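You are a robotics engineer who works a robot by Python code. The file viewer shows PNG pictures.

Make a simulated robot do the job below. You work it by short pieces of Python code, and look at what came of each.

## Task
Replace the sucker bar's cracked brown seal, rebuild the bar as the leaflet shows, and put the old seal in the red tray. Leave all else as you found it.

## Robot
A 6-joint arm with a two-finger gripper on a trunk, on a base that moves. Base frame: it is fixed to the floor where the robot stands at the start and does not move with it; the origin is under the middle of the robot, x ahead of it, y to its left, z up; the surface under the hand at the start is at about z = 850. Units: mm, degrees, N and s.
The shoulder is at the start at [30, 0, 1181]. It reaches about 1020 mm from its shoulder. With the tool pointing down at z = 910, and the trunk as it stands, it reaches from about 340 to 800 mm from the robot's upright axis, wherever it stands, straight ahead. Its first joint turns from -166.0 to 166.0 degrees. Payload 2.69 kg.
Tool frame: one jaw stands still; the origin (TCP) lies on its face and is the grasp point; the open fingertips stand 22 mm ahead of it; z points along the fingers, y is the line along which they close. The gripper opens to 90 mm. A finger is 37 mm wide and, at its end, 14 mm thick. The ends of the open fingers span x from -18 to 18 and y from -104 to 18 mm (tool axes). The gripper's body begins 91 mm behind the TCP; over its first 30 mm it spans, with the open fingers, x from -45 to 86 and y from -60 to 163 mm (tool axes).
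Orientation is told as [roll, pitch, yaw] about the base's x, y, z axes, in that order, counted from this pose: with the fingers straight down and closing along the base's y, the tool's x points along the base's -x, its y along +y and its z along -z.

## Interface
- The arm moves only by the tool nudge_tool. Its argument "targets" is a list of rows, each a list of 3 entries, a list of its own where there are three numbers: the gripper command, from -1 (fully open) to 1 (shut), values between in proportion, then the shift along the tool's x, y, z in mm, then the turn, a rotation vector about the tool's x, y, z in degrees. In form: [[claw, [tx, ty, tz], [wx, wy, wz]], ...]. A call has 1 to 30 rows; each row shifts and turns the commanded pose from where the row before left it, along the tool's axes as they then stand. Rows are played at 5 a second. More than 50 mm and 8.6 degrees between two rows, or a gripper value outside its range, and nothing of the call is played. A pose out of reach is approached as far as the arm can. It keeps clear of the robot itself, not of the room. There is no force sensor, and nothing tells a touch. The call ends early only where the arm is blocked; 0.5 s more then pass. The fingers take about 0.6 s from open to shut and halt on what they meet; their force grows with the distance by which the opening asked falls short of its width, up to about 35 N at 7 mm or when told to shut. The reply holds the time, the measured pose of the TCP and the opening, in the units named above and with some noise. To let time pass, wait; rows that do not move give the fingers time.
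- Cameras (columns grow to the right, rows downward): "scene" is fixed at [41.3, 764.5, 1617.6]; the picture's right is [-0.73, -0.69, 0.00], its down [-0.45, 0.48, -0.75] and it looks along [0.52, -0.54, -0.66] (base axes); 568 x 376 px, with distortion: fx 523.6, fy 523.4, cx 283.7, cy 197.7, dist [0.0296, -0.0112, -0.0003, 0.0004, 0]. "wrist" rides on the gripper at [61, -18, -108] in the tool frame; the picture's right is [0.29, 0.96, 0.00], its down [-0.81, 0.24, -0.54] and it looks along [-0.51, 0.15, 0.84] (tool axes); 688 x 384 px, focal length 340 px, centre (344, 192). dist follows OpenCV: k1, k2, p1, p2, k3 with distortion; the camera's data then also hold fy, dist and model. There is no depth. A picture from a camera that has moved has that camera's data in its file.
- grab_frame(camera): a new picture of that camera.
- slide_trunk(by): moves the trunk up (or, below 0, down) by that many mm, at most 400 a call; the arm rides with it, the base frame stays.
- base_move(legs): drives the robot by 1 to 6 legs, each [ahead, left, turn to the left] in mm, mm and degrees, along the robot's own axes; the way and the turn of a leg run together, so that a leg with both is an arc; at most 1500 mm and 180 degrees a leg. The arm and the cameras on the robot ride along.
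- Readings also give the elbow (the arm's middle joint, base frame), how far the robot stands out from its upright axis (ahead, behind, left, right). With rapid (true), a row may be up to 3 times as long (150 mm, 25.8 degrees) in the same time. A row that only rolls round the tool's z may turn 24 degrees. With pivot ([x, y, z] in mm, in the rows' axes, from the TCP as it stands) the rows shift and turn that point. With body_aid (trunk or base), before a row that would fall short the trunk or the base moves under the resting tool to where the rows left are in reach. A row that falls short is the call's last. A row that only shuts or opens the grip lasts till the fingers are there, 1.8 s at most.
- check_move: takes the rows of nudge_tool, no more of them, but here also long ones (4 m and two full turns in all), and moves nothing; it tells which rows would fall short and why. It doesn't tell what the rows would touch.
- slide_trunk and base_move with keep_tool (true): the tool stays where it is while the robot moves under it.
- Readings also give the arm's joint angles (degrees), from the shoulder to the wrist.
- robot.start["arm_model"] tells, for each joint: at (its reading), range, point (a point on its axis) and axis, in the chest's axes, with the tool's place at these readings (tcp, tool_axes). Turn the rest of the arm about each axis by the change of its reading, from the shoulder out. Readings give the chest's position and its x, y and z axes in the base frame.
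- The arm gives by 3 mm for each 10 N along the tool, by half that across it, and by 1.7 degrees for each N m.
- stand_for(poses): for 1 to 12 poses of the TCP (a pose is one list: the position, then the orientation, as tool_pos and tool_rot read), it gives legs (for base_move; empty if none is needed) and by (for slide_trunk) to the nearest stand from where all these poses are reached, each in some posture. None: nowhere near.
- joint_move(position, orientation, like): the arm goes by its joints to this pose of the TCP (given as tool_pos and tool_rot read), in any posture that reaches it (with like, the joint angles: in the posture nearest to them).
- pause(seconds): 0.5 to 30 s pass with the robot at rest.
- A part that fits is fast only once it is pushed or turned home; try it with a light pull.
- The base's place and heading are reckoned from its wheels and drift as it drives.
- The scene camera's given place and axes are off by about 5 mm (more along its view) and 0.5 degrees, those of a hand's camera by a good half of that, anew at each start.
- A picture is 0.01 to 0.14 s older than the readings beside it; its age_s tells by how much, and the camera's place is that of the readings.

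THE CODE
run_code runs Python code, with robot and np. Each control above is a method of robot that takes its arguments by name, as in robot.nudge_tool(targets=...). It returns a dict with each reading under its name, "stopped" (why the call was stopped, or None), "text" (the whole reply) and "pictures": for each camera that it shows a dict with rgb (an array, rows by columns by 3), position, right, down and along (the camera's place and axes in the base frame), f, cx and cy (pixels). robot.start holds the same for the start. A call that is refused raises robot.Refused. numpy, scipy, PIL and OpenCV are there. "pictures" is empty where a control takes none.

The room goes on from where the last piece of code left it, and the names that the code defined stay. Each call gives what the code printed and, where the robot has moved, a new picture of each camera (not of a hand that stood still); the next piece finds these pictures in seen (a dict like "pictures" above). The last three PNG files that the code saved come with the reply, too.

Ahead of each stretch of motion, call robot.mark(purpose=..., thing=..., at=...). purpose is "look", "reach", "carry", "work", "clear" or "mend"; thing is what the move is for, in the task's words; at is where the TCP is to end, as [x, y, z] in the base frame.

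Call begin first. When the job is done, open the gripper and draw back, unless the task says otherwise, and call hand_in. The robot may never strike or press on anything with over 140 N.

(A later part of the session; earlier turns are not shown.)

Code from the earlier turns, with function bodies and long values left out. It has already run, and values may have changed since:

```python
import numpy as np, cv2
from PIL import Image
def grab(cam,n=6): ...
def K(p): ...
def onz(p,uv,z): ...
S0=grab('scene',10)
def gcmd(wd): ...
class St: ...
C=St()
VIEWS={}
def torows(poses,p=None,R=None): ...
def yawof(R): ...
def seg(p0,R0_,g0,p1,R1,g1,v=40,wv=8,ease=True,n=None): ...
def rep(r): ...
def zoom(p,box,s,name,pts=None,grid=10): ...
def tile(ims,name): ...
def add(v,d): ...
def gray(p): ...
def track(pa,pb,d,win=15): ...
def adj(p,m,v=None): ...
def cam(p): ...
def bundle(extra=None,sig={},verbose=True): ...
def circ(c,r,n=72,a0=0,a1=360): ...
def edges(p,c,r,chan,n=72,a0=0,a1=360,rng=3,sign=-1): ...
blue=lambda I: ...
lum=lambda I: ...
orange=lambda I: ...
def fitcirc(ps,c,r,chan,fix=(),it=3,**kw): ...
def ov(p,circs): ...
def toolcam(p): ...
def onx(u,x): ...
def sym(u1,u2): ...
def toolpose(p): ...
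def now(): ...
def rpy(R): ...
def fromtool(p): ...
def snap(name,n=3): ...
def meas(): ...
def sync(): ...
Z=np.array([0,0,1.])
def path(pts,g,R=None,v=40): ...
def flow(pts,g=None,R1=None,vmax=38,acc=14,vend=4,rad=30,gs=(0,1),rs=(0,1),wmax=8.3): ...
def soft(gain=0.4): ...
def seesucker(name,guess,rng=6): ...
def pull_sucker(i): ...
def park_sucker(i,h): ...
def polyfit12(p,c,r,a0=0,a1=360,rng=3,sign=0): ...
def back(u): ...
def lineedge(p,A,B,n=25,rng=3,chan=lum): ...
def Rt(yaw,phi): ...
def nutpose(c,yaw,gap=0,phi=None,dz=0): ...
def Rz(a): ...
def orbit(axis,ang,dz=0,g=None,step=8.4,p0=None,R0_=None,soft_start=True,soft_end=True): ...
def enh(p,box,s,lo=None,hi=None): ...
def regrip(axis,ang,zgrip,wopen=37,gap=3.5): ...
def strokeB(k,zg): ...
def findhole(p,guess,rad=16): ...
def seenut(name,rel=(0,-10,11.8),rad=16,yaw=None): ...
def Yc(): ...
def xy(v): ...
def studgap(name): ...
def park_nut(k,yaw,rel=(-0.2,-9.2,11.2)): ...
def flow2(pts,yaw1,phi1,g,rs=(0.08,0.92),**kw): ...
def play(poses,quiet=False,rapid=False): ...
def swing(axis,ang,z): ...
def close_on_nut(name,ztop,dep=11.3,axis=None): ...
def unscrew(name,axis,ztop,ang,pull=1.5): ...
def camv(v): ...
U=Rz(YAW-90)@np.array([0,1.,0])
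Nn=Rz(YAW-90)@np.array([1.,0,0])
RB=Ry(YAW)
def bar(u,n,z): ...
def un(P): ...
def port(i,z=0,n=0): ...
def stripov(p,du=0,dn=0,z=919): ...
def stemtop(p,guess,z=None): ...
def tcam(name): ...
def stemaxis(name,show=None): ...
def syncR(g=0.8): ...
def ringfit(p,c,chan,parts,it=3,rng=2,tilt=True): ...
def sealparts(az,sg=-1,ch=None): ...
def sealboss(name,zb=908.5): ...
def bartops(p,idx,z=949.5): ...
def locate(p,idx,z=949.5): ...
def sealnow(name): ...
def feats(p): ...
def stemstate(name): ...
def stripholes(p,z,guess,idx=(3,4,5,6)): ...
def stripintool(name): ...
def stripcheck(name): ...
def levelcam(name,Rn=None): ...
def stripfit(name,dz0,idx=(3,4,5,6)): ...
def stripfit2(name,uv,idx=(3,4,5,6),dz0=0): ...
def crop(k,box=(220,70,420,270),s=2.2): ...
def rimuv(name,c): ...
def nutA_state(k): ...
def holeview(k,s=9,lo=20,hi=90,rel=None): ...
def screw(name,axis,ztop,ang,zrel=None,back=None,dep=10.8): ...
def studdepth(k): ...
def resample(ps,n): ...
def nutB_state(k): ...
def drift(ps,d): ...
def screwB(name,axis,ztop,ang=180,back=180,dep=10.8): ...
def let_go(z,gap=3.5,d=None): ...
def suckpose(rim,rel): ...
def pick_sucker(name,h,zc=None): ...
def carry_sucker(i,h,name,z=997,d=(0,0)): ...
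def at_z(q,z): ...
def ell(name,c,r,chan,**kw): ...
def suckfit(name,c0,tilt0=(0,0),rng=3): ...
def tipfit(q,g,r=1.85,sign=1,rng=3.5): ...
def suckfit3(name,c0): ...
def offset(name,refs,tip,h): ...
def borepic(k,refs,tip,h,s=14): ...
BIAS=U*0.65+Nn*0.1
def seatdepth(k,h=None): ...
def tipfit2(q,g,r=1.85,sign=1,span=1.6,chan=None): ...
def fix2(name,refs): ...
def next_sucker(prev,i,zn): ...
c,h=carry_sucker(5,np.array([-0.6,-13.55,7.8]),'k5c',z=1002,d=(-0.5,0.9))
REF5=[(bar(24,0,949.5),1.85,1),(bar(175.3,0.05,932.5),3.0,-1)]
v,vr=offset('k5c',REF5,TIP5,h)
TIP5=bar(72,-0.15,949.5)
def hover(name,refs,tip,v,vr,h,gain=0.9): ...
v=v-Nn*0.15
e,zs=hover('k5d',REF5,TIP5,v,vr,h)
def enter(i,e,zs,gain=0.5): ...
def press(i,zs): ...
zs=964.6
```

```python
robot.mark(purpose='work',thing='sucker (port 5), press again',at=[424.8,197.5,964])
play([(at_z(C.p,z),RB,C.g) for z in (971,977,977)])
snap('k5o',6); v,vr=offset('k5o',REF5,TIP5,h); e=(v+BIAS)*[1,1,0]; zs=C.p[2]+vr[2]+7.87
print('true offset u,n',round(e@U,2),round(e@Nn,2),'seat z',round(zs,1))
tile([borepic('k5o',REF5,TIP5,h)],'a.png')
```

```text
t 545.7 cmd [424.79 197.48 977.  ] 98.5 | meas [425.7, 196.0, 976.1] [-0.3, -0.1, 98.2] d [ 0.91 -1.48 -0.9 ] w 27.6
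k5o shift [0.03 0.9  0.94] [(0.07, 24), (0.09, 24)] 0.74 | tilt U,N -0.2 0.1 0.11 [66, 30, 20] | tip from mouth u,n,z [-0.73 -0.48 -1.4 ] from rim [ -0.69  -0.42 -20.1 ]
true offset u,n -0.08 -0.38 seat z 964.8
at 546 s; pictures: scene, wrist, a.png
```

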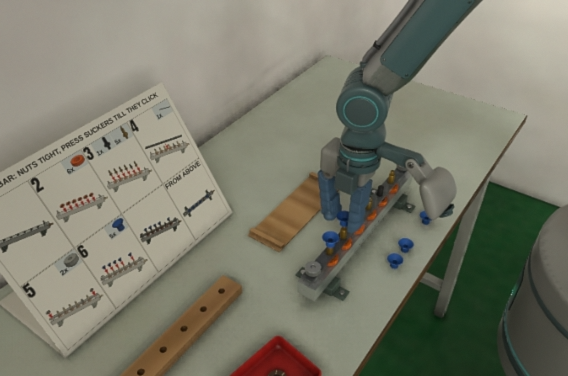

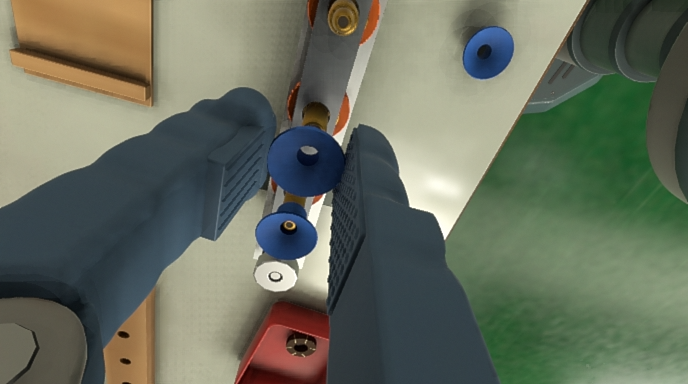

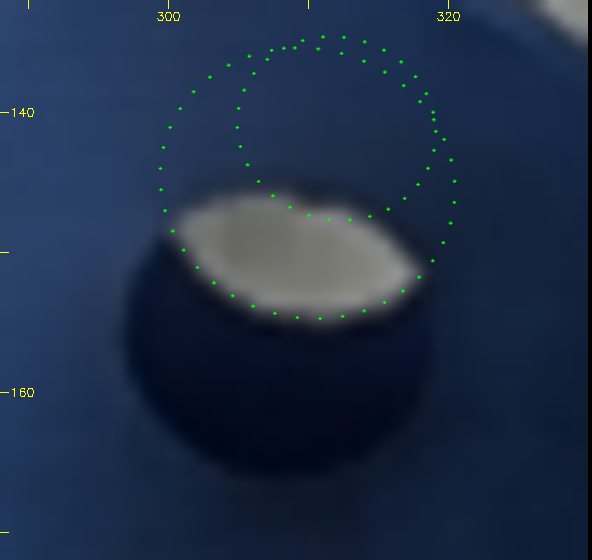

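```python
zs=964.3
d=enter(5,e,zs,gain=0.8); assert d is not None and d>-15.5
def press(i,zs,deep=7,pull=2.0):
    play([(at_z(C.p,zs+dz),RB,C.g) for dz in (1,-2.5,-5,-deep,-deep)])
    snap(f'k{i}m',6); d1=seatdepth(f'k{i}m')
    assert d1>-9.9 and C.last['gripper_width']>26.5,'not home'
    play([(at_z(C.p,zs+dz),RB,C.g) for dz in (-3,0,pull,pull)])
    snap(f'k{i}n',6); d2=seatdepth(f'k{i}n')
    tile([zoom(VIEWS[k],(265,100,355,245),5,None) for k in [f'k{i}m',f'k{i}n']],'a.png'); return d1,d2
press(5,zs)
```

```text
t 546.7 cmd [424.5  197.38 969.3 ] 98.5 | meas [425.5, 195.5, 968.7] [-0.2, -0.1, 98.2] d [ 1.   -1.88 -0.6 ] w 27.6
k5e rim in tool [ -0.02 -13.49   7.23] 0.15 70 tip uv [309.02 150.35] 0.11 12 tip below rim -12.4 side -0.04 w 27.6
t 547.8 cmd [424.5  197.38 957.3 ] 98.5 | meas [425.7, 196.2, 963.0] [-0.4, 0.0, 98.2] d [ 1.2  -1.18  5.7 ] w 27.3
k5m rim in tool [  0.35 -13.45   6.78] 0.2 69 tip uv [308.61 153.54] 0.03 24 tip below rim -9.2 side -0.05 w 27.3
t 548.8 cmd [424.5  197.38 966.3 ] 98.5 | meas [426.0, 196.1, 963.5] [0.0, 0.1, 98.2] d [ 1.5  -1.28 -2.8 ] w 27.5
k5n rim in tool [  0.19 -13.53   7.02] 0.19 69 tip uv [308.55 153.46] 0.04 24 tip below rim -9.4 side -0.17 w 27.5
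at 549 s; pictures: scene, wrist, a.png
```

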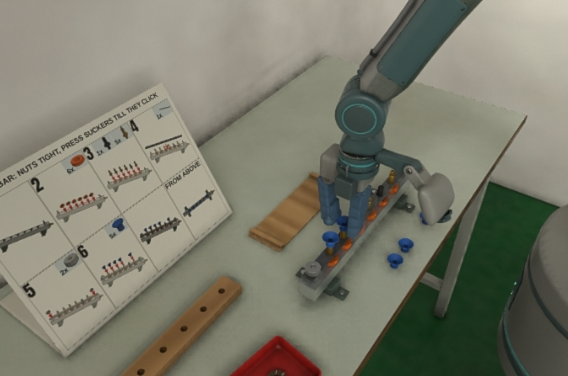

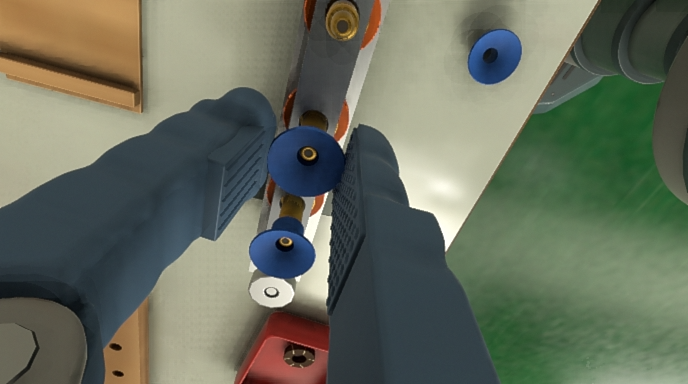

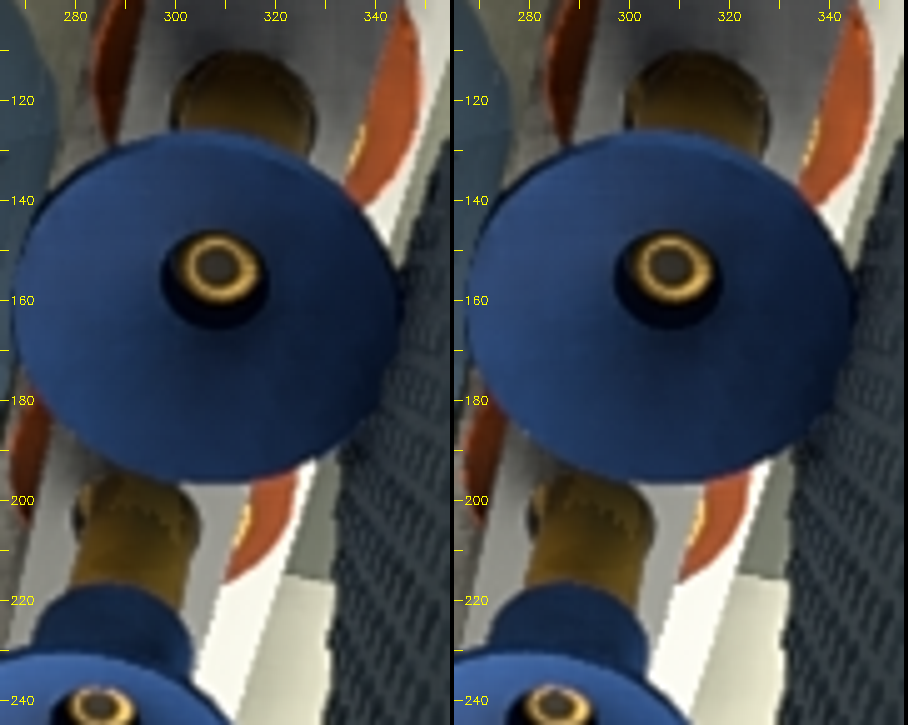

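```python
c,h=next_sucker(5,4,963.8)
seatdepth('k5r',(-0.3,-16.9,7.5))
assert abs(h[0])<3.5 and -20<h[1]<-14
c,h=pick_sucker('k4b',h,zc=876.7)
c,h=carry_sucker(4,np.array([-0.3,-13.55,7.5]),'k4c',z=1002,d=(-0.9,1.5))
q=cam('k4c')
o=[tipfit2(q,port(3,949.5)),tipfit2(q,port(4,949.5)),tipfit2(q,bar(175.3,0.05,932.5),3.0,-1),tipfit2(q,port(6,949.5))]
print([(un(a)[:2],round(e,2),n) for a,e,n in o])
zoom(VIEWS['k4c'],(220,0,400,330),3,'a.png',pts=ov(q,[(o[0][0],1.85),(o[1][0],1.85),(o[2][0],3.0),(o[3][0],1.85)]))
```

```text
[ 73.39 -17.68 975.99] [ 69.24 -25.12 997.58] [ 51.37 -57.17 995.06] [ 33.51 -89.21 987.46] [  23.71 -106.79  958.45] [  23.12 -107.85  930.33] [  23.12 -107.85  911.82] [  23.12 -107.85  903.  ] t 552.1 cmd [339.42 133.92 903.  ] 98.5 | meas [341.4, 132.5, 901.8] [-0.3, -0.1, 98.2] d [ 1.98 -1.42 -1.2 ] w 41.5
k4a rim [358.66 136.91 868.63] err 0.04 72 in tool [ -1.85 -17.54  33.27]
k5r rim in tool [ -0.08 -16.25   6.86] 0.11 72 tip uv [301.99 152.57] 0.03 24 tip below rim -9.3 side -0.22 w 41.5
t 553.8 cmd [342.55 136.26 876.7 ] 98.5 | meas [344.6, 137.2, 875.0] [0.0, -0.1, 98.3] d [ 2.05  0.94 -1.7 ] w 27.5
k4b rim [358.12 138.81 868.51] err 0.11 71 in tool [  0.37 -13.61   6.49]
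[  24.97 -104.41  887.48] [  24.97 -104.41  910.48] [  24.98 -102.29  944.18] [ 25.03 -88.38 976.47] [ 25.13 -62.83 997.55] [  25.22  -38.71 1003.81] [  25.29  -22.2  1002.79] [  25.32  -14.22 1002.  ] t 556.0 cmd [ 431.71  149.85 1002.  ] 98.5 | meas [432.3, 148.5, 1002.6] [0.0, -0.1, 98.3] d [ 0.59 -1.35  0.6 ] w 27.5
k4c rim [445.64 150.85 995.16] err 0.19 62 in tool [ -0.39 -13.54   7.44]
[(array([-24.88,  -0.41]), 0.1, 24), (array([22.95, -0.31]), 0.06, 24), (array([174.08,  -1.06]), 0.07, 24), (array([118.09,  -0.79]), 0.18, 24)]
at 556 s; pictures: scene, wrist, a.png
```

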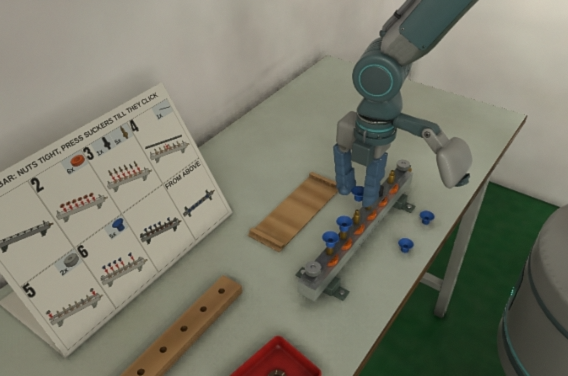

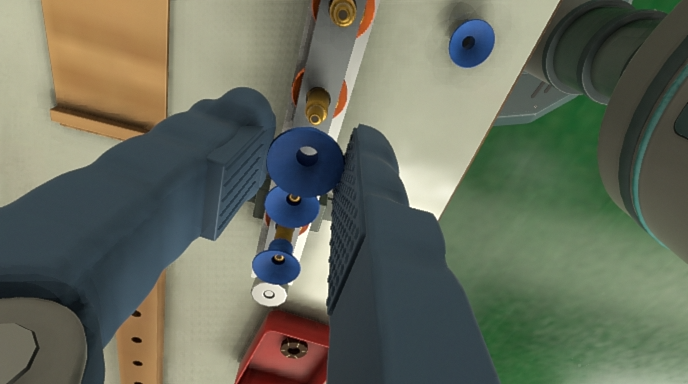

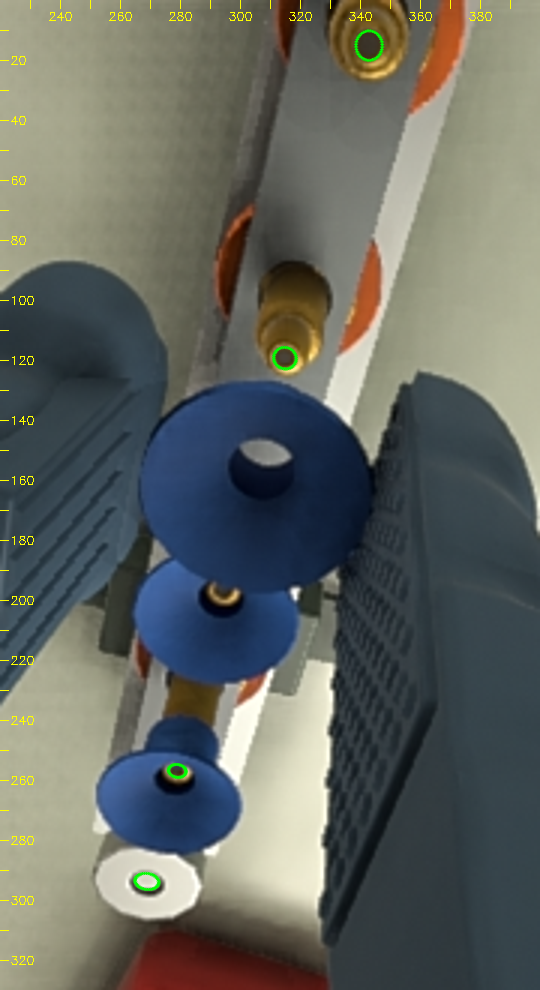

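```python
def apparent(k,refs,P,r=1.85,sg=1):
    q=cam(k); d,_,_=fix2(k,refs); q=dict(q); q['position']=q['position']+d; a,e,n=tipfit2(q,P,r,sg,span=0.8); return un(a),round(e,2),n
for k in ['k5d','k5o']: print(k,apparent(k,REF5,port(6,949.5)))
REF4=[(bar(-24,0,949.5),1.85,1),(bar(175.3,0.05,932.5),3.0,-1)]
a,e_,n_=apparent('k4c',REF4,port(4,949.5)); print(a); TIP4=bar(*a)
v,vr=offset('k4c',REF4,TIP4,h)
e,zs=hover('k4d',REF4,TIP4,v,vr,h)
print(apparent('k4d',REF4,port(5,949.5)))
tile([borepic('k4d',REF4,TIP4,h)],'a.png')
```

```text
k5d (array([119.55,  -0.12, 949.5 ]), 0.13, 24)
k5o (array([119.41,  -0.15, 949.5 ]), 0.12, 24)
[ 23.94   0.27 949.5 ]
k4c shift [0.45 0.94 0.35] [(0.1, 24), (0.07, 24)] 0.68 | tilt U,N 0.0 0.2 0.08 [60, 30, 20] | tip from mouth u,n,z [ -1.1   -0.04 -27.31] from rim [ -1.04  -0.05 -46.01]
t 557.0 cmd [431.83 149.46 976.16] 98.5 | meas [433.4, 149.2, 977.7] [-0.1, -0.1, 98.3] d [ 1.57 -0.26  1.54] w 27.5
k4d shift [-0.15 -0.28 -0.04] [(0.1, 24), (0.1, 19)] 0.91 | tilt U,N -0.2 0.2 0.1 [71, 30, 20] | tip from mouth u,n,z [-0.38 -0.53 -2.33] from rim [ -0.31  -0.48 -21.03]
true offset u,n 0.27 -0.43 seat z 963.0
(array([ 71.68,   0.08, 949.5 ]), 0.15, 24)
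at 557 s; pictures: scene, wrist, a.png
```

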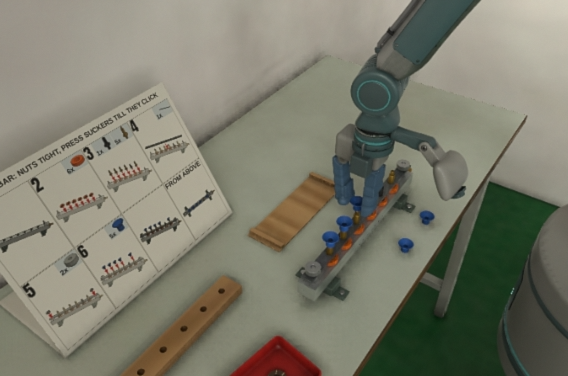

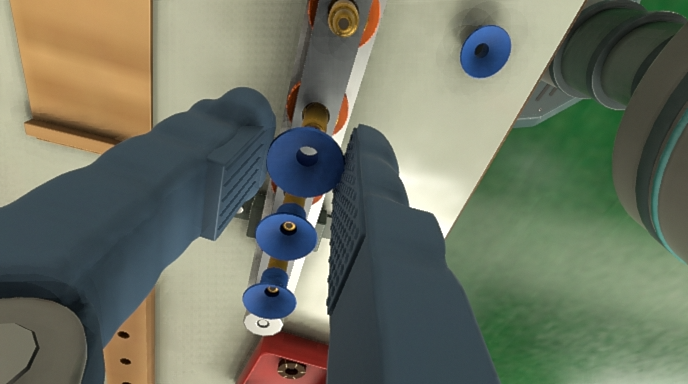

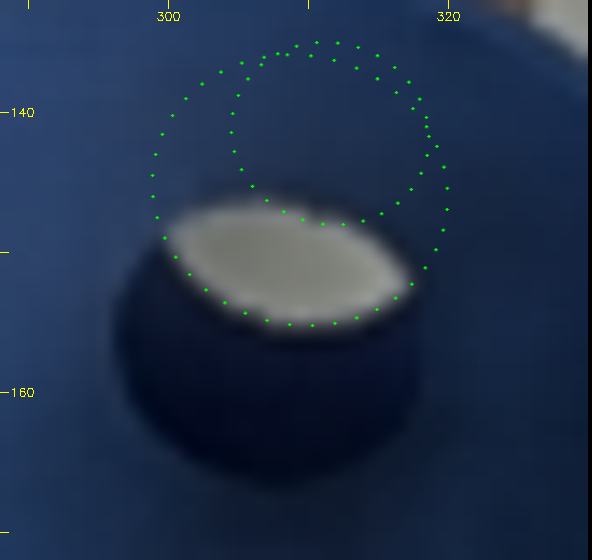

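```python
zs=963.4
d=enter(4,e,zs,gain=0.7)
v,vr=offset('k4e',[REF4[0],(bar(71.6,0.05,949.5),1.85,1)],TIP4,h); zs2=C.p[2]+vr[2]+7.87; print('seat z',zs2)
assert vr[2]>-14.6 and C.last['gripper_width']>27
zs=0.5*(zs+zs2)
press(4,zs)
```

```text
t 558.1 cmd [431.5  149.61 968.4 ] 98.5 | meas [432.8, 149.1, 969.1] [0.0, -0.1, 98.3] d [ 1.3  -0.51  0.7 ] w 27.5
k4e rim in tool [ -0.5  -13.59   7.49] 0.18 70 tip uv [307.3  150.97] 0.12 18 tip below rim -12.2 side 0.42 w 27.5
k4e shift [ 0.19 -0.54  0.56] [(0.09, 24), (0.13, 24)] 0.16 | tilt U,N -0.0 1.1 0.12 [70, 30, 2] | tip from mouth u,n,z [-0.5  -0.17  6.12] from rim [ -0.15  -0.17 -12.58]
seat z 963.6908387746444
t 559.2 cmd [431.5  149.61 956.55] 98.5 | meas [431.9, 148.7, 963.4] [-0.2, -0.1, 98.2] d [ 0.4  -0.91  6.85] w 27.5
k4m rim in tool [ -0.12 -13.64   7.03] 0.22 70 tip uv [307.97 154.11] 0.05 24 tip below rim -9.2 side -0.09 w 27.5
t 560.1 cmd [431.5  149.61 965.55] 98.5 | meas [432.2, 148.7, 963.9] [0.2, -0.1, 98.3] d [ 0.7  -0.91 -1.65] w 27.5
k4n rim in tool [ -0.3  -13.59   7.24] 0.2 69 tip uv [307.9  154.09] 0.04 24 tip below rim -9.4 side -0.09 w 27.5
at 560 s; pictures: scene, wrist, a.png
```

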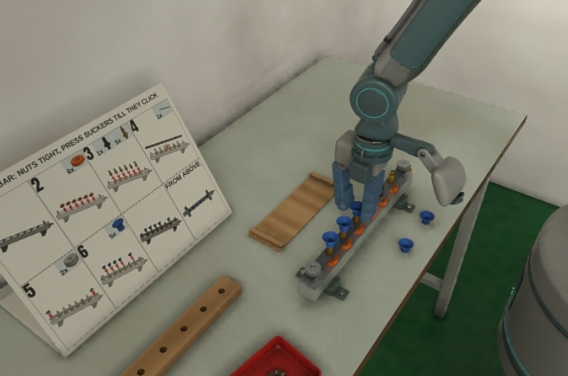

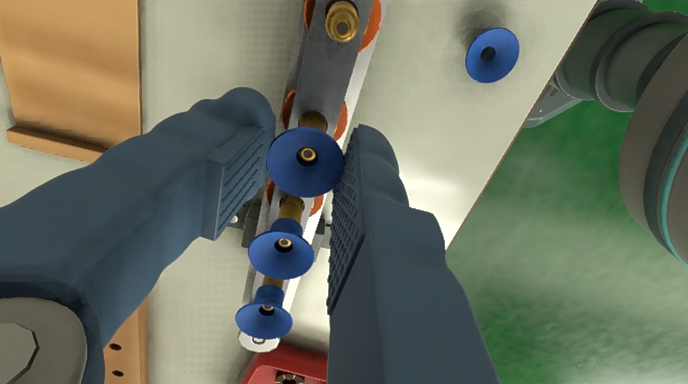

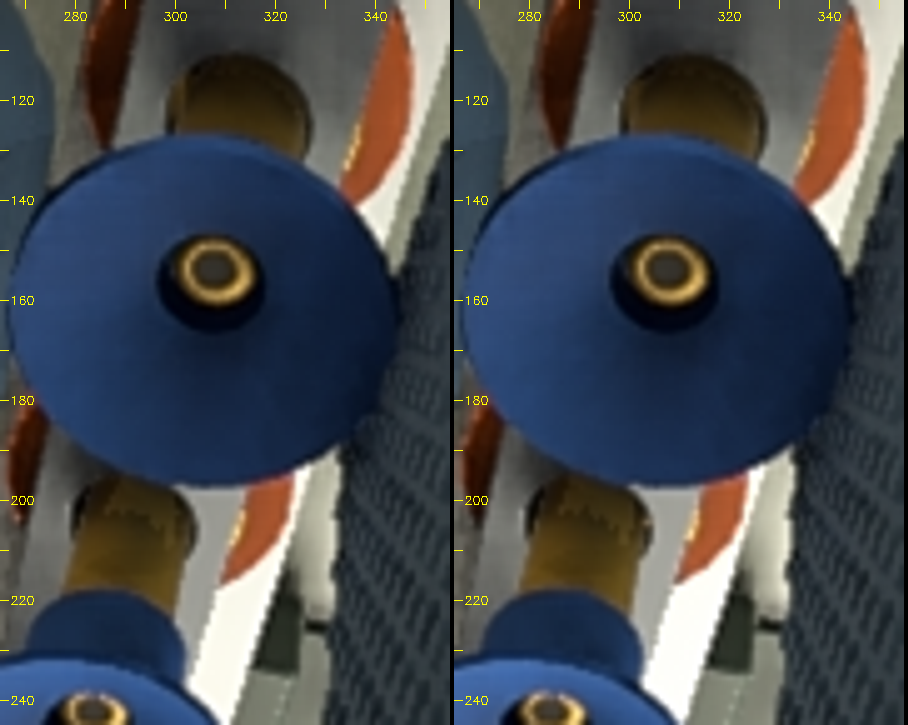

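```python
c,h=next_sucker(4,3,963.5)
seatdepth('k4r',(-0.3,-16.9,7.5))
assert abs(h[0])<3.5 and -20<h[1]<-14
c,h=pick_sucker('k3b',h,zc=876.7)
c,h=carry_sucker(3,np.array([-0.3,-13.55,7.5]),'k3c',z=1002,d=(-0.9,1.0))
q=cam('k3c')
zoom(VIEWS['k3c'],(220,0,400,350),3,'a.png',pts=ov(q,[(port(2,940),5.5),(port(3,949.5),1.85)]))
```

```text
[ 25.11 -17.77 975.59] [ 21.26 -24.67 997.42] [  3.51 -56.48 995.06] [-14.21 -88.26 987.1 ] [ -23.72 -105.31  957.95] [ -24.26 -106.28  930.09] [ -24.26 -106.28  911.75] [ -24.26 -106.28  903.  ] t 563.5 cmd [347.94  87.29 903.  ] 98.5 | meas [349.0, 86.1, 901.9] [-0.5, 0.1, 98.2] d [ 1.06 -1.19 -1.1 ] w 40.3
k3a rim [367.36  89.36 869.13] err 0.03 72 in tool [ -0.67 -18.35  32.93]
k4r rim in tool [  0.09 -17.33   7.08] 0.15 72 tip uv [299.54 151.45] 0.04 24 tip below rim -9.2 side -0.22 w 40.3
t 565.3 cmd [352.04  88.57 876.7 ] 98.5 | meas [352.6, 87.4, 876.2] [0.0, 0.2, 98.0] d [ 0.56 -1.17 -0.5 ] w 27.4
k3b rim [366.11  88.91 869.7 ] err 0.12 71 in tool [  0.36 -13.59   6.5 ]
[ -23.59 -102.03  887.36] [ -23.59 -102.03  910.06] [ -23.58 -100.11  943.43] [-23.52 -86.97 975.8 ] [-23.4  -62.16 997.15] [ -23.29  -38.49 1003.73] [ -23.22  -22.18 1002.8 ] [ -23.18  -14.29 1002.  ] t 567.4 cmd [ 438.77  101.87 1002.  ] 98.5 | meas [441.1, 100.9, 1001.9] [0.0, 0.2, 98.0] d [ 2.33 -0.97 -0.1 ] w 27.4
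k3c rim [454.5  103.24 994.13] err 0.17 59 in tool [ -0.48 -13.59   7.77]
at 567 s; pictures: scene, wrist, a.png
```

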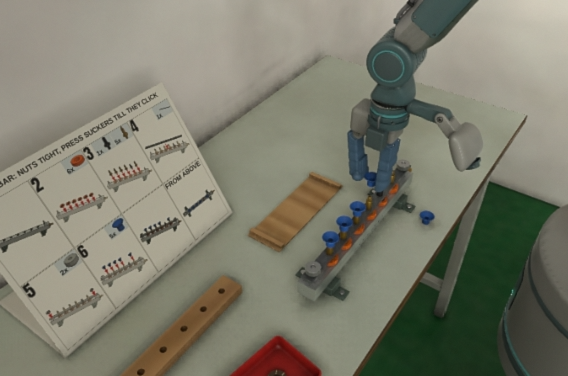

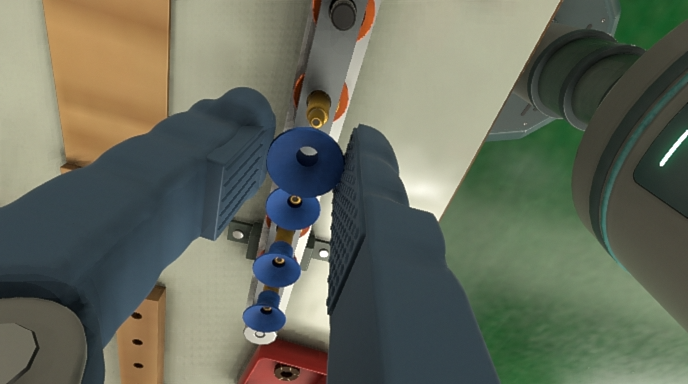

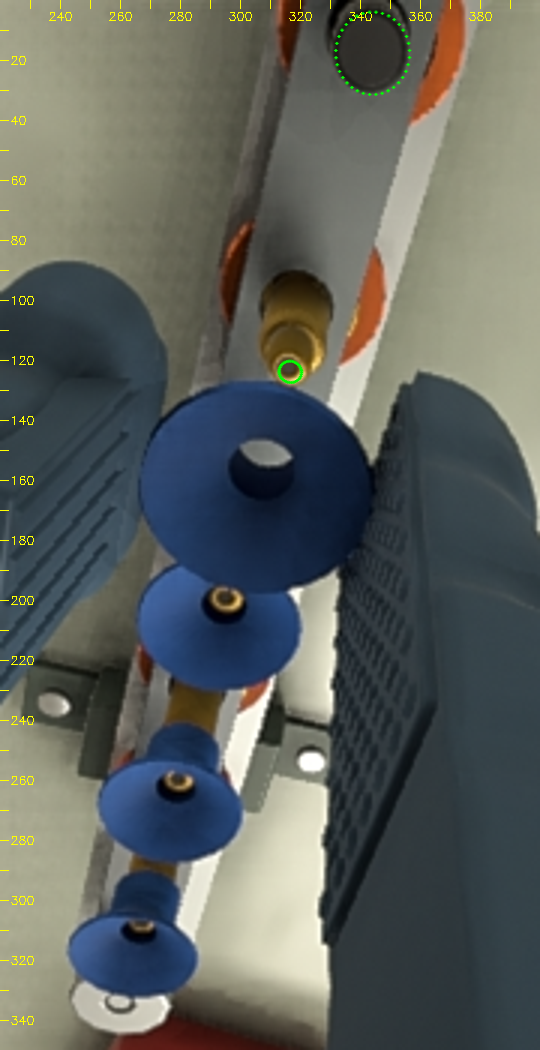

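```python
R0_=[(bar(-24,0,949.5),1.85,1),(bar(175.3,0.05,932.5),3.0,-1)]
d,qq,res=fix2('k3c',R0_); print(d,qq,res)
q=dict(cam('k3c')); q['position']=q['position']+d
print(fitcirc([q],port(2,940),5.0,lum,fix='z',rng=2,sign=-1,n=36))
for r in (4.8,5.0): print(r,apparent('k3c',R0_,port(2,940),r,-1))
print(apparent('k3c',R0_,port(4,949.5)),apparent('k3c',R0_,port(5,949.5)))
for k,R_ in [('k5c',REF5)]: print(k,apparent(k,R_,port(6,949.5)))
a=apparent('k3c',R0_,port(2,940),5.0,-1)[0]
im=enh(VIEWS['k3c'],(320,0,370,45),14,10,110); Image.fromarray(np.hstack([im,zoom(VIEWS['k3c'],(320,0,370,45),14,None,pts=ov(q,[(bar(*a),5.0)]))])).save('a.png')
```

```text
[-0.38  0.16  1.05] [(0.09, 24), (0.15, 24)] 0.02
(array([460.11,  55.77, 940.  ,   4.71]), 0.04345351246305418, 34)
4.8 (array([-71.9 ,   0.02, 940.  ]), 0.08, 23)
5.0 (array([-71.77,   0.36, 940.  ]), 0.23, 23)
(array([ 23.58,   0.38, 949.5 ]), 0.12, 24) (array([ 71.73,   0.13, 949.5 ]), 0.14, 24)
k5c (array([119.47,  -0.19, 949.5 ]), 0.14, 24)
at 567 s; pictures: a.png
```

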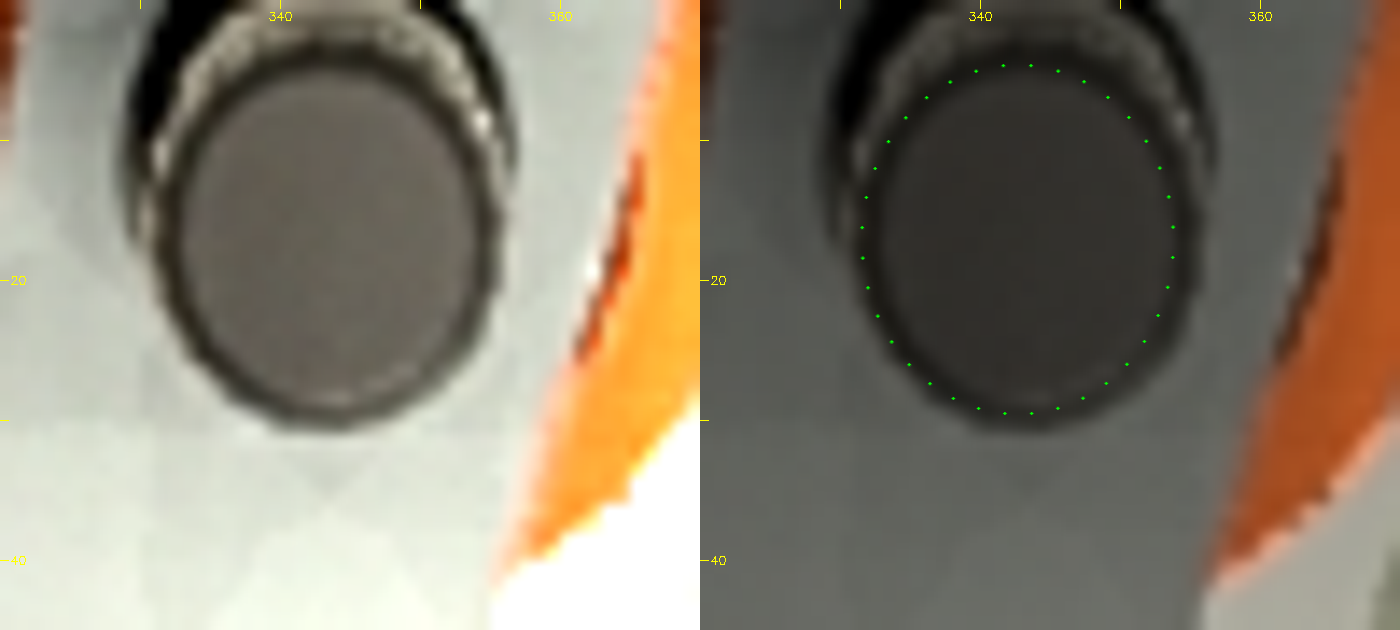

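```python
a=apparent('k3c',R0_,port(2,940),4.7,-1)[0]; print(a)
REF3=[(bar(*a),4.7,-1),(bar(23.58,0.35,949.5),1.85,1)]; TIP3=bar(-24,0,949.5)
v,vr=offset('k3c',REF3,TIP3,h)
e,zs=hover('k3d',REF3,TIP3,v,vr,h)
tile([borepic('k3d',REF3,TIP3,h)],'a.png')
```

```text
[-71.91   0.04 940.  ]
k3c shift [-0.4   0.16  1.09] [(0.05, 23), (0.12, 24)] 0.02 | tilt U,N 0.2 0.2 0.09 [61, 30, 20] | tip from mouth u,n,z [ -0.13  -1.01 -26.92] from rim [ -0.07  -1.08 -45.62]
t 568.3 cmd [437.89 102.21 976.55] 98.5 | meas [437.7, 101.5, 975.8] [0.0, 0.2, 98.0] d [-0.19 -0.71 -0.75] w 27.4
k3d shift [0.96 0.19 1.45] [(0.04, 23), (0.1, 24)] 0.05 | tilt U,N 0.1 0.2 0.1 [70, 30, 20] | tip from mouth u,n,z [-0.65  0.89 -1.96] from rim [ -0.6    0.87 -20.66]
true offset u,n -0.0 0.99 seat z 963.8
at 568 s; pictures: scene, wrist, a.png
```

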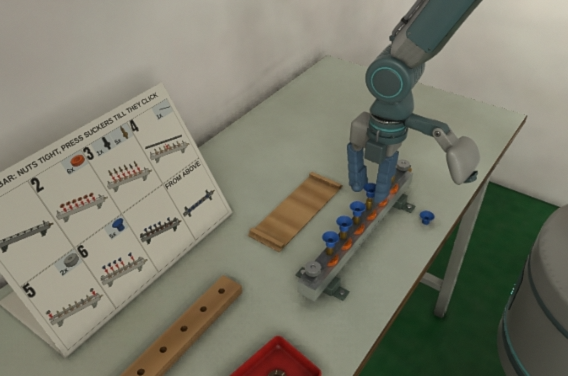

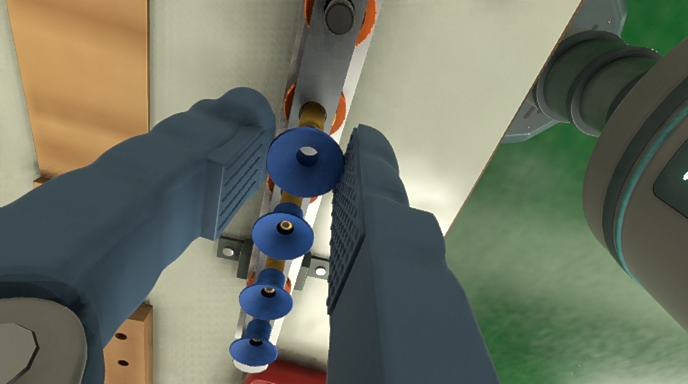

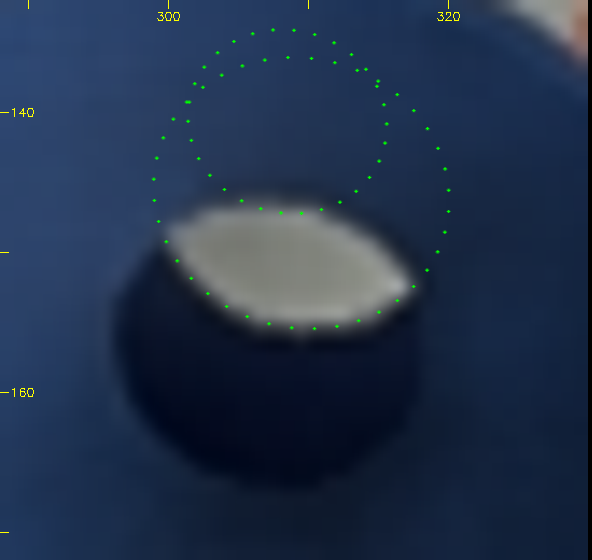

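```python
zs=964.0
d=enter(3,e,zs,gain=0.8)
v,vr=offset('k3e',REF3,TIP3,h); zs2=C.p[2]+vr[2]+7.87; print('seat z',zs2)
assert vr[2]>-14.6 and C.last['gripper_width']>27
zs=0.5*(zs+zs2)
press(3,zs)
```

```text
t 569.5 cmd [438.67 102.33 969.  ] 98.5 | meas [438.9, 100.8, 970.1] [0.0, 0.2, 98.0] d [ 0.23 -1.53  1.1 ] w 27.4
k3e rim in tool [ -0.36 -13.63   7.32] 0.21 69 tip uv [306.58 150.99] 0.19 19 tip below rim -12.1 side 0.67 w 27.4
k3e shift [ 0.83  0.18 -0.13] [(0.03, 24), (0.11, 24)] 0.09 | tilt U,N 0.0 1.9 0.14 [69, 30, 3] | tip from mouth u,n,z [-0.8  -0.1   6.44] from rim [ -0.18  -0.1  -12.25]
seat z 964.6166660886441
t 570.5 cmd [438.67 102.33 957.31] 98.5 | meas [439.0, 101.5, 963.5] [-0.3, 0.1, 98.2] d [ 0.33 -0.83  6.19] w 27.4
k3m rim in tool [ -0.18 -13.61   7.13] 0.21 68 tip uv [308.05 154.24] 0.05 24 tip below rim -9.2 side -0.09 w 27.4
t 571.4 cmd [438.67 102.33 966.31] 98.5 | meas [439.4, 101.8, 964.3] [0.1, 0.2, 98.1] d [ 0.73 -0.53 -2.01] w 27.4
k3n rim in tool [ -0.12 -13.62   7.01] 0.2 69 tip uv [308.02 154.22] 0.05 24 tip below rim -9.2 side -0.15 w 27.4
at 571 s; pictures: scene, wrist, a.png
```

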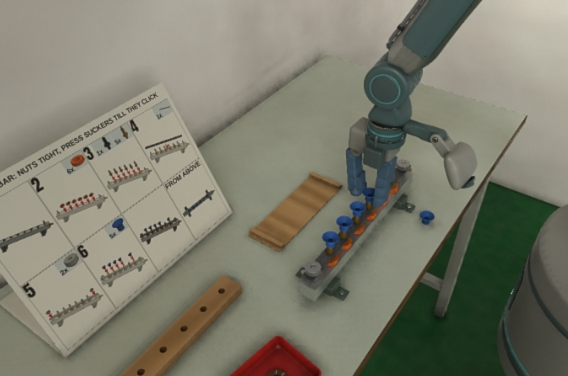

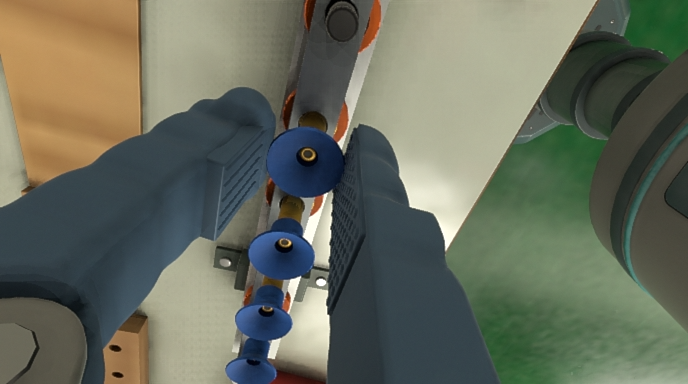

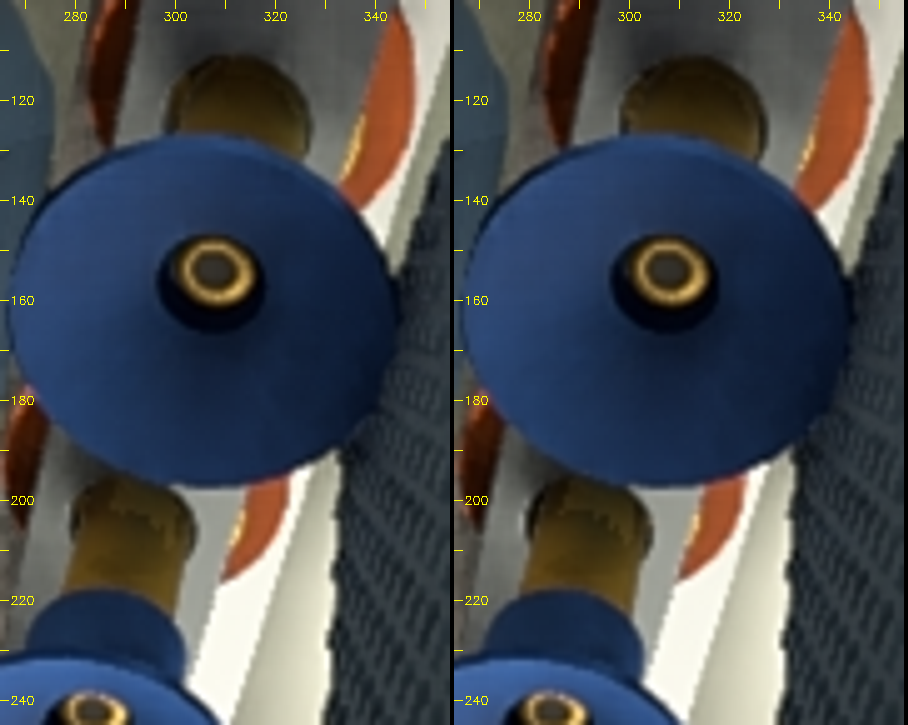

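```python
c,h=next_sucker(3,1,964.2)
seatdepth('k3r',(-0.3,-16.9,7.5))
assert abs(h[0])<3.5 and -20<h[1]<-14
c,h=pick_sucker('k1b',h,zc=876.7)
c,h=carry_sucker(1,np.array([-0.3,-13.55,7.5]),'k1c',z=1002,d=(-0.9,0.9))
q=cam('k1c')
zoom(VIEWS['k1c'],(220,0,400,350),3,'a.png',pts=ov(q,[(port(2,940),4.7),(port(1,949.5),1.85),(bar(-175.3,0,932.5),3.0)]))
```

```text
[-22.71 -17.62 975.95] [-28.15 -22.56 997.44] [-54.47 -46.46 996.11] [-81.73 -71.21 993.64] [-108.05  -95.11  985.48] [-121.16 -107.01  956.19] [-121.76 -107.56  929.25] [-121.76 -107.56  911.5 ] [-121.76 -107.56  903.  ] t 575.8 cmd [361.    -9.35 903.  ] 98.5 | meas [362.9, -8.6, 903.3] [-0.3, -0.1, 98.1] d [1.9  0.75 0.3 ] w 40.7
k1a rim [379.98  -5.55 870.29] err 0.06 72 in tool [ -0.56 -17.17  33.1 ]
k3r rim in tool [  0.04 -17.41   8.38] 0.14 72 tip uv [299.6  150.03] 0.03 24 tip below rim -9.2 side -0.21 w 40.7
t 577.9 cmd [363.96  -8.34 876.7 ] 98.5 | meas [365.4, -8.5, 876.7] [0.0, -0.1, 98.3] d [ 1.44 -0.16  0.  ] w 27.1
k1b rim [378.88  -7.05 870.47] err 0.12 69 in tool [  0.52 -13.55   6.23]
[-121.21 -104.49  887.48] [-121.21 -104.49  910.48] [-121.16 -102.36  944.19] [-120.86  -88.46  976.47] [-120.32  -62.91  997.56] [-119.8   -38.8  1003.81] [-119.45  -22.28 1002.79] [-119.28  -14.31 1002.  ] t 579.9 cmd [ 452.87    6.81 1002.  ] 98.5 | meas [453.1, 5.5, 1002.3] [-0.3, 0.0, 98.3] d [ 0.23 -1.31  0.3 ] w 27.1
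k1c rim [466.51   7.67 995.08] err 0.14 69 in tool [ -0.22 -13.55   7.3 ]
at 580 s; pictures: scene, wrist, a.png
```

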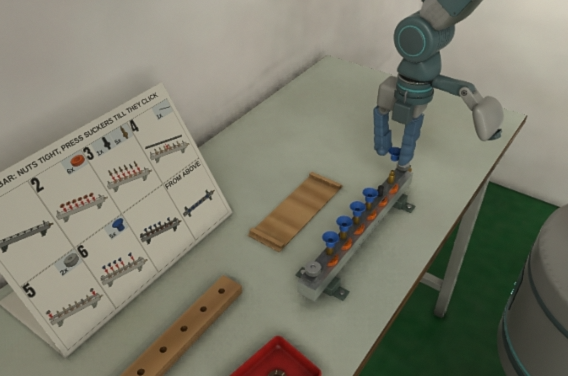

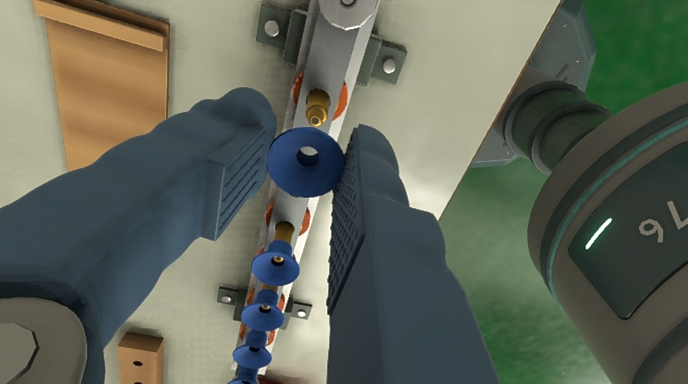

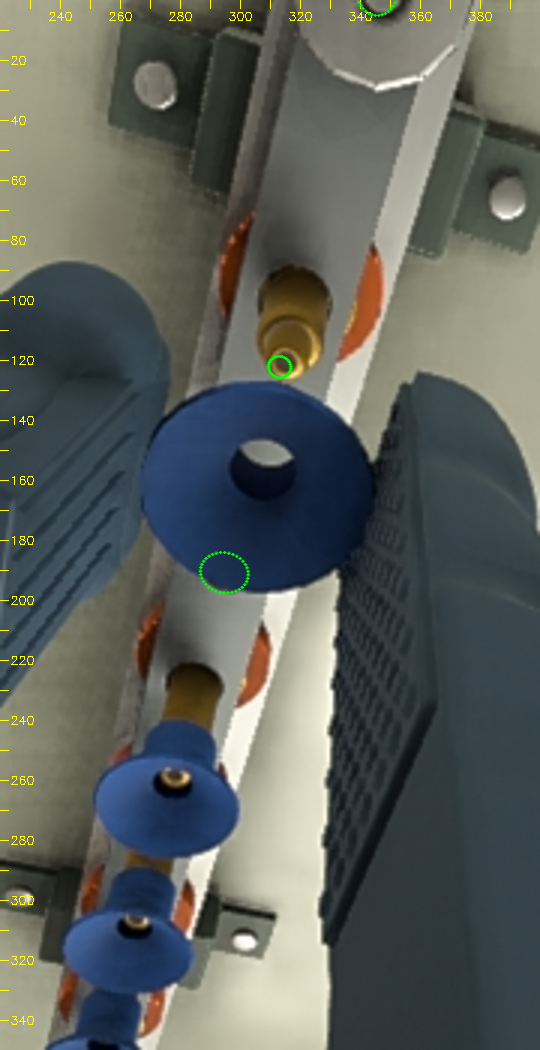

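```python
R1_=[(bar(-120,0,949.5),1.85,1),(bar(-24.27,0.1,949.5),1.85,1)]
v,vr=offset('k1c',R1_,bar(-120,0,949.5),h); TIP1=bar(-120,0,949.5)
d,_,_=fix2('k1c',R1_); q=dict(cam('k1c')); q['position']=q['position']+d
SA=fitcirc([q],bar(-175.3,0,932.5),3.0,lum,fix='zr',rng=2.5,sign=-1,n=48); print('stud A',un(SA[0][:3]),SA[1:])
scr=[]
for uv in [(271.5,28.3),(389,66)]:
    x=fitcirc([q],onz(q,uv,857.5),4.6,lum,fix='z',rng=2.5,sign=-1,n=24); print(un(x[0][:3]),x[0][3],x[1:]); scr.append((x[0][:3],x[0][3],-1))
REF1=scr+[R1_[1]]
zs=C.p[2]+vr[2]+7.87; print(zs)
e,zs=hover('k1d',REF1,TIP1,v,vr,h)
offset('k1d',REF1+[(bar(-71.9,0.04,940),4.7,-1)],TIP1,h)
d,_,_=fix2('k1d',REF1); q=dict(cam('k1d')); q['position']=q['position']+d
SA2=fitcirc([q],SA[0][:3],3.0,lum,fix='zr',rng=2.5,sign=-1,n=48); print('stud A',un(SA2[0][:3]),SA2[1:],'plug',apparent('k1d',REF1,port(2,940),4.7,-1))
tile([borepic('k1d',REF1,TIP1,h)],'a.png')
```

```text
k1c shift [0.74 0.68 1.07] [(0.1, 24), (0.33, 24)] 0.05 | tilt U,N -0.3 0.1 0.08 [67, 30, 20] | tip from mouth u,n,z [ -0.21  -0.16 -27.78] from rim [ -0.17  -0.06 -46.48]
stud A [-175.27    0.05  932.5 ] (0.03534791556070682, 10)
[-139.9    42.39  857.5 ] 4.8106503513675545 (0.08748977883014541, 24)
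[-139.69  -42.57  857.5 ] 4.438662359401066 (0.14573271064257076, 24)
963.3899720905719
t 580.9 cmd [452.76   7.2  975.69] 98.5 | meas [453.2, 7.1, 976.2] [-0.3, 0.0, 98.2] d [ 0.44 -0.1   0.51] w 27.1
k1d shift [ 0.44 -0.16  0.81] [(0.08, 24), (0.13, 24), (0.16, 24)] 0.61 | tilt U,N -0.1 0.1 0.11 [70, 30, 20] | tip from mouth u,n,z [-0.88 -0.03 -1.63] from rim [ -0.83   0.01 -20.33]
true offset u,n -0.23 0.07 seat z 963.2
k1d shift [ 0.43 -0.18  0.71] [(0.08, 24), (0.13, 24), (0.16, 24), (0.1, 22)] 0.54 | tilt U,N -0.1 0.1 0.11 [70, 30, 20] | tip from mouth u,n,z [-0.86 -0.01 -1.54] from rim [ -0.82   0.03 -20.24]
stud A [-175.16    0.04  932.5 ] (0.030413192958744784, 16) plug (array([-71.66,   0.1 , 940.  ]), 0.07, 21)
at 581 s; pictures: scene, wrist, a.png
```

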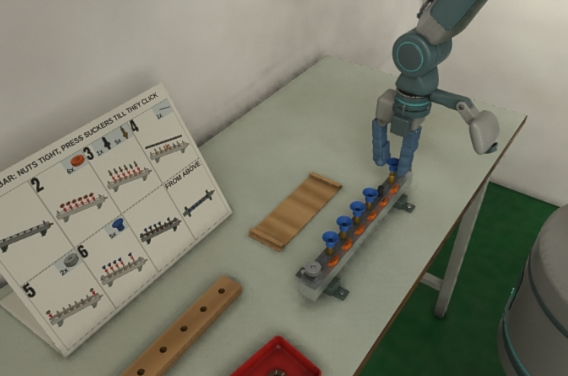

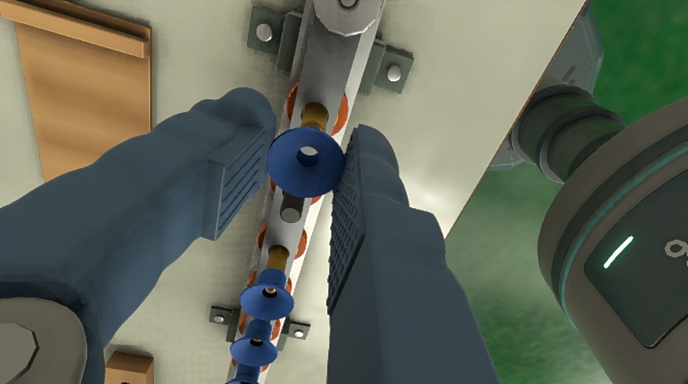

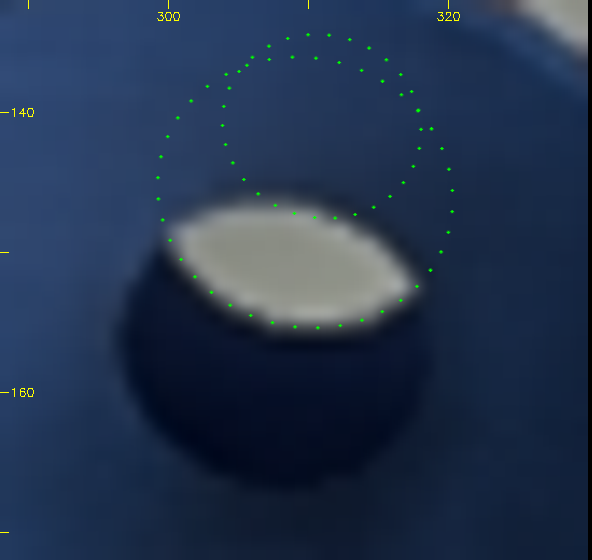

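```python
zs=963.3
d=enter(1,e,zs,gain=0.7)
v,vr=offset('k1e',REF1,TIP1,h); zs2=C.p[2]+vr[2]+7.87; print('seat z',zs2)
assert vr[2]>-14.6 and C.last['gripper_width']>26.7
zs=0.5*(zs+zs2)
press(1,zs)
```

```text
t 582.2 cmd [452.83   7.05 968.3 ] 98.5 | meas [452.7, 5.8, 969.2] [-0.3, 0.0, 98.2] d [-0.13 -1.25  0.9 ] w 27.1
k1e rim in tool [ -0.29 -13.51   7.17] 0.19 70 tip uv [308.76 151.04] 0.18 19 tip below rim -12.4 side -0.02 w 27.1
k1e shift [1.43 0.87 0.37] [(0.1, 24), (0.09, 24), (0.24, 24)] 0.54 | tilt U,N 0.5 1.7 0.13 [70, 30, 4] | tip from mouth u,n,z [-1.41 -0.31  6.68] from rim [ -0.86  -0.46 -12.02]
seat z 964.1548914715252
t 583.3 cmd [452.83   7.05 956.73] 98.5 | meas [453.3, 6.5, 962.1] [-0.3, 0.1, 98.2] d [ 0.47 -0.55  5.37] w 27.1
k1m rim in tool [ -0.22 -13.47   7.18] 0.2 68 tip uv [308.38 154.23] 0.03 24 tip below rim -9.3 side -0.08 w 27.1
t 584.2 cmd [452.83   7.05 965.73] 98.5 | meas [453.5, 6.8, 962.5] [0.0, 0.1, 98.2] d [ 0.67 -0.25 -3.23] w 27.1
k1n rim in tool [ -0.14 -13.5    7.06] 0.21 68 tip uv [308.3  154.21] 0.03 24 tip below rim -9.3 side -0.12 w 27.1
at 584 s; pictures: scene, wrist, a.png
```

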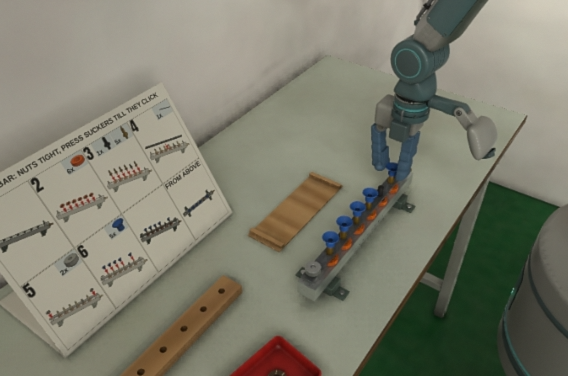

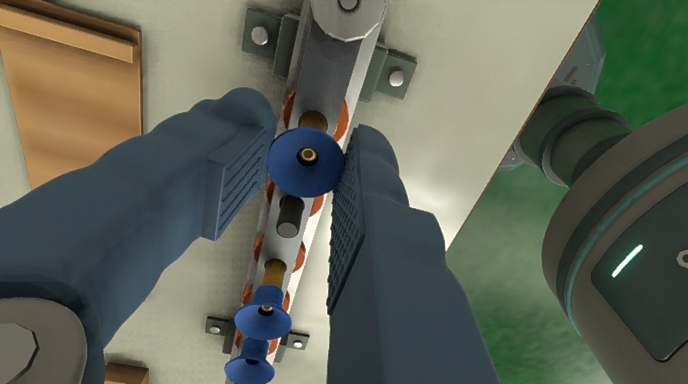

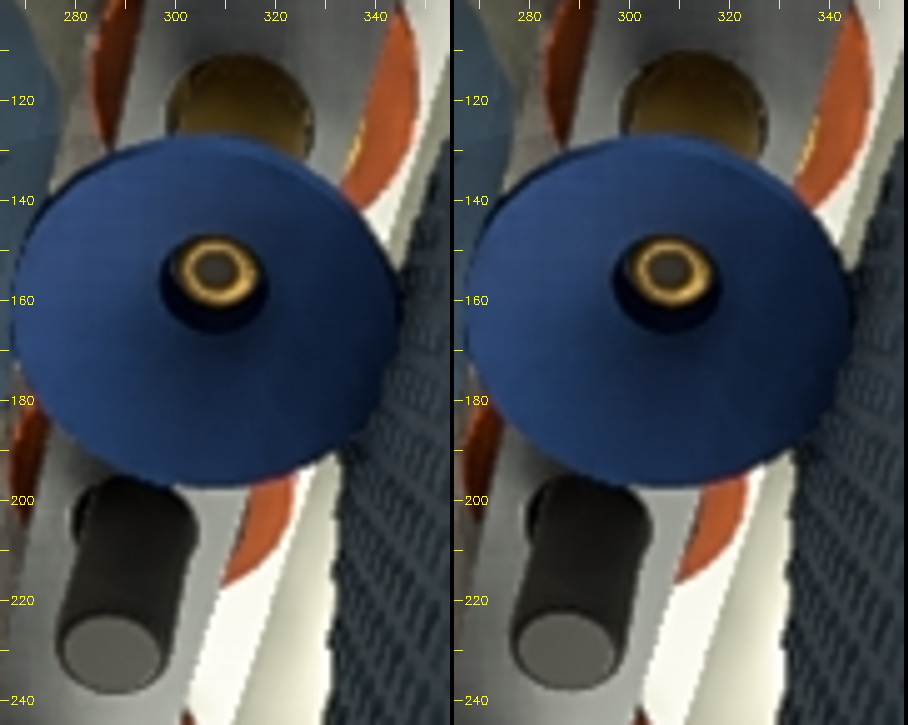

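```python
q0=at_z(C.p,963.5); q1=q0-Nn*3.3+Z*0.3
end=np.array([445.,-40.,1080.])
robot.mark(purpose='clear',thing='sucker bar',at=[float(v) for v in end])
play([(q0,RB,C.g),(q0,RB,gcmd(38)),(q1,RB,gcmd(41))],quiet=True); snap('k1r',4); seatdepth('k1r',(-0.3,-16.9,7.5))
play(flow([at_z(q1,1020),end],g=-1,gs=(0.3,0.95),rad=25))
p=snap('fin',8); s=grab('scene',10)
tile([zoom(S0,(200,120,480,376),3,None,grid=0),zoom(s,(200,120,480,376),3,None,grid=0)],'a.png')
tile([zoom(S0,(0,0,568,376),1.5,None,grid=0),zoom(s,(0,0,568,376),1.5,None,grid=0)],'b.png')
zoom(p,(130,0,500,384),2.8,'c.png',grid=0)
```

```text
k1r rim in tool [ -0.02 -16.59   7.08] 0.14 72 tip uv [301.29 151.95] 0.03 24 tip below rim -9.2 side -0.2 w 41.3
t 587.6 cmd [ 445.  -40. 1080.] 98.5 | meas [445.4, -40.5, 1080.6] [-0.4, -0.2, 98.3] d [ 0.4 -0.5  0.6] w 90.1
at 588 s; pictures: scene, wrist, a.png, b.png, c.png
```

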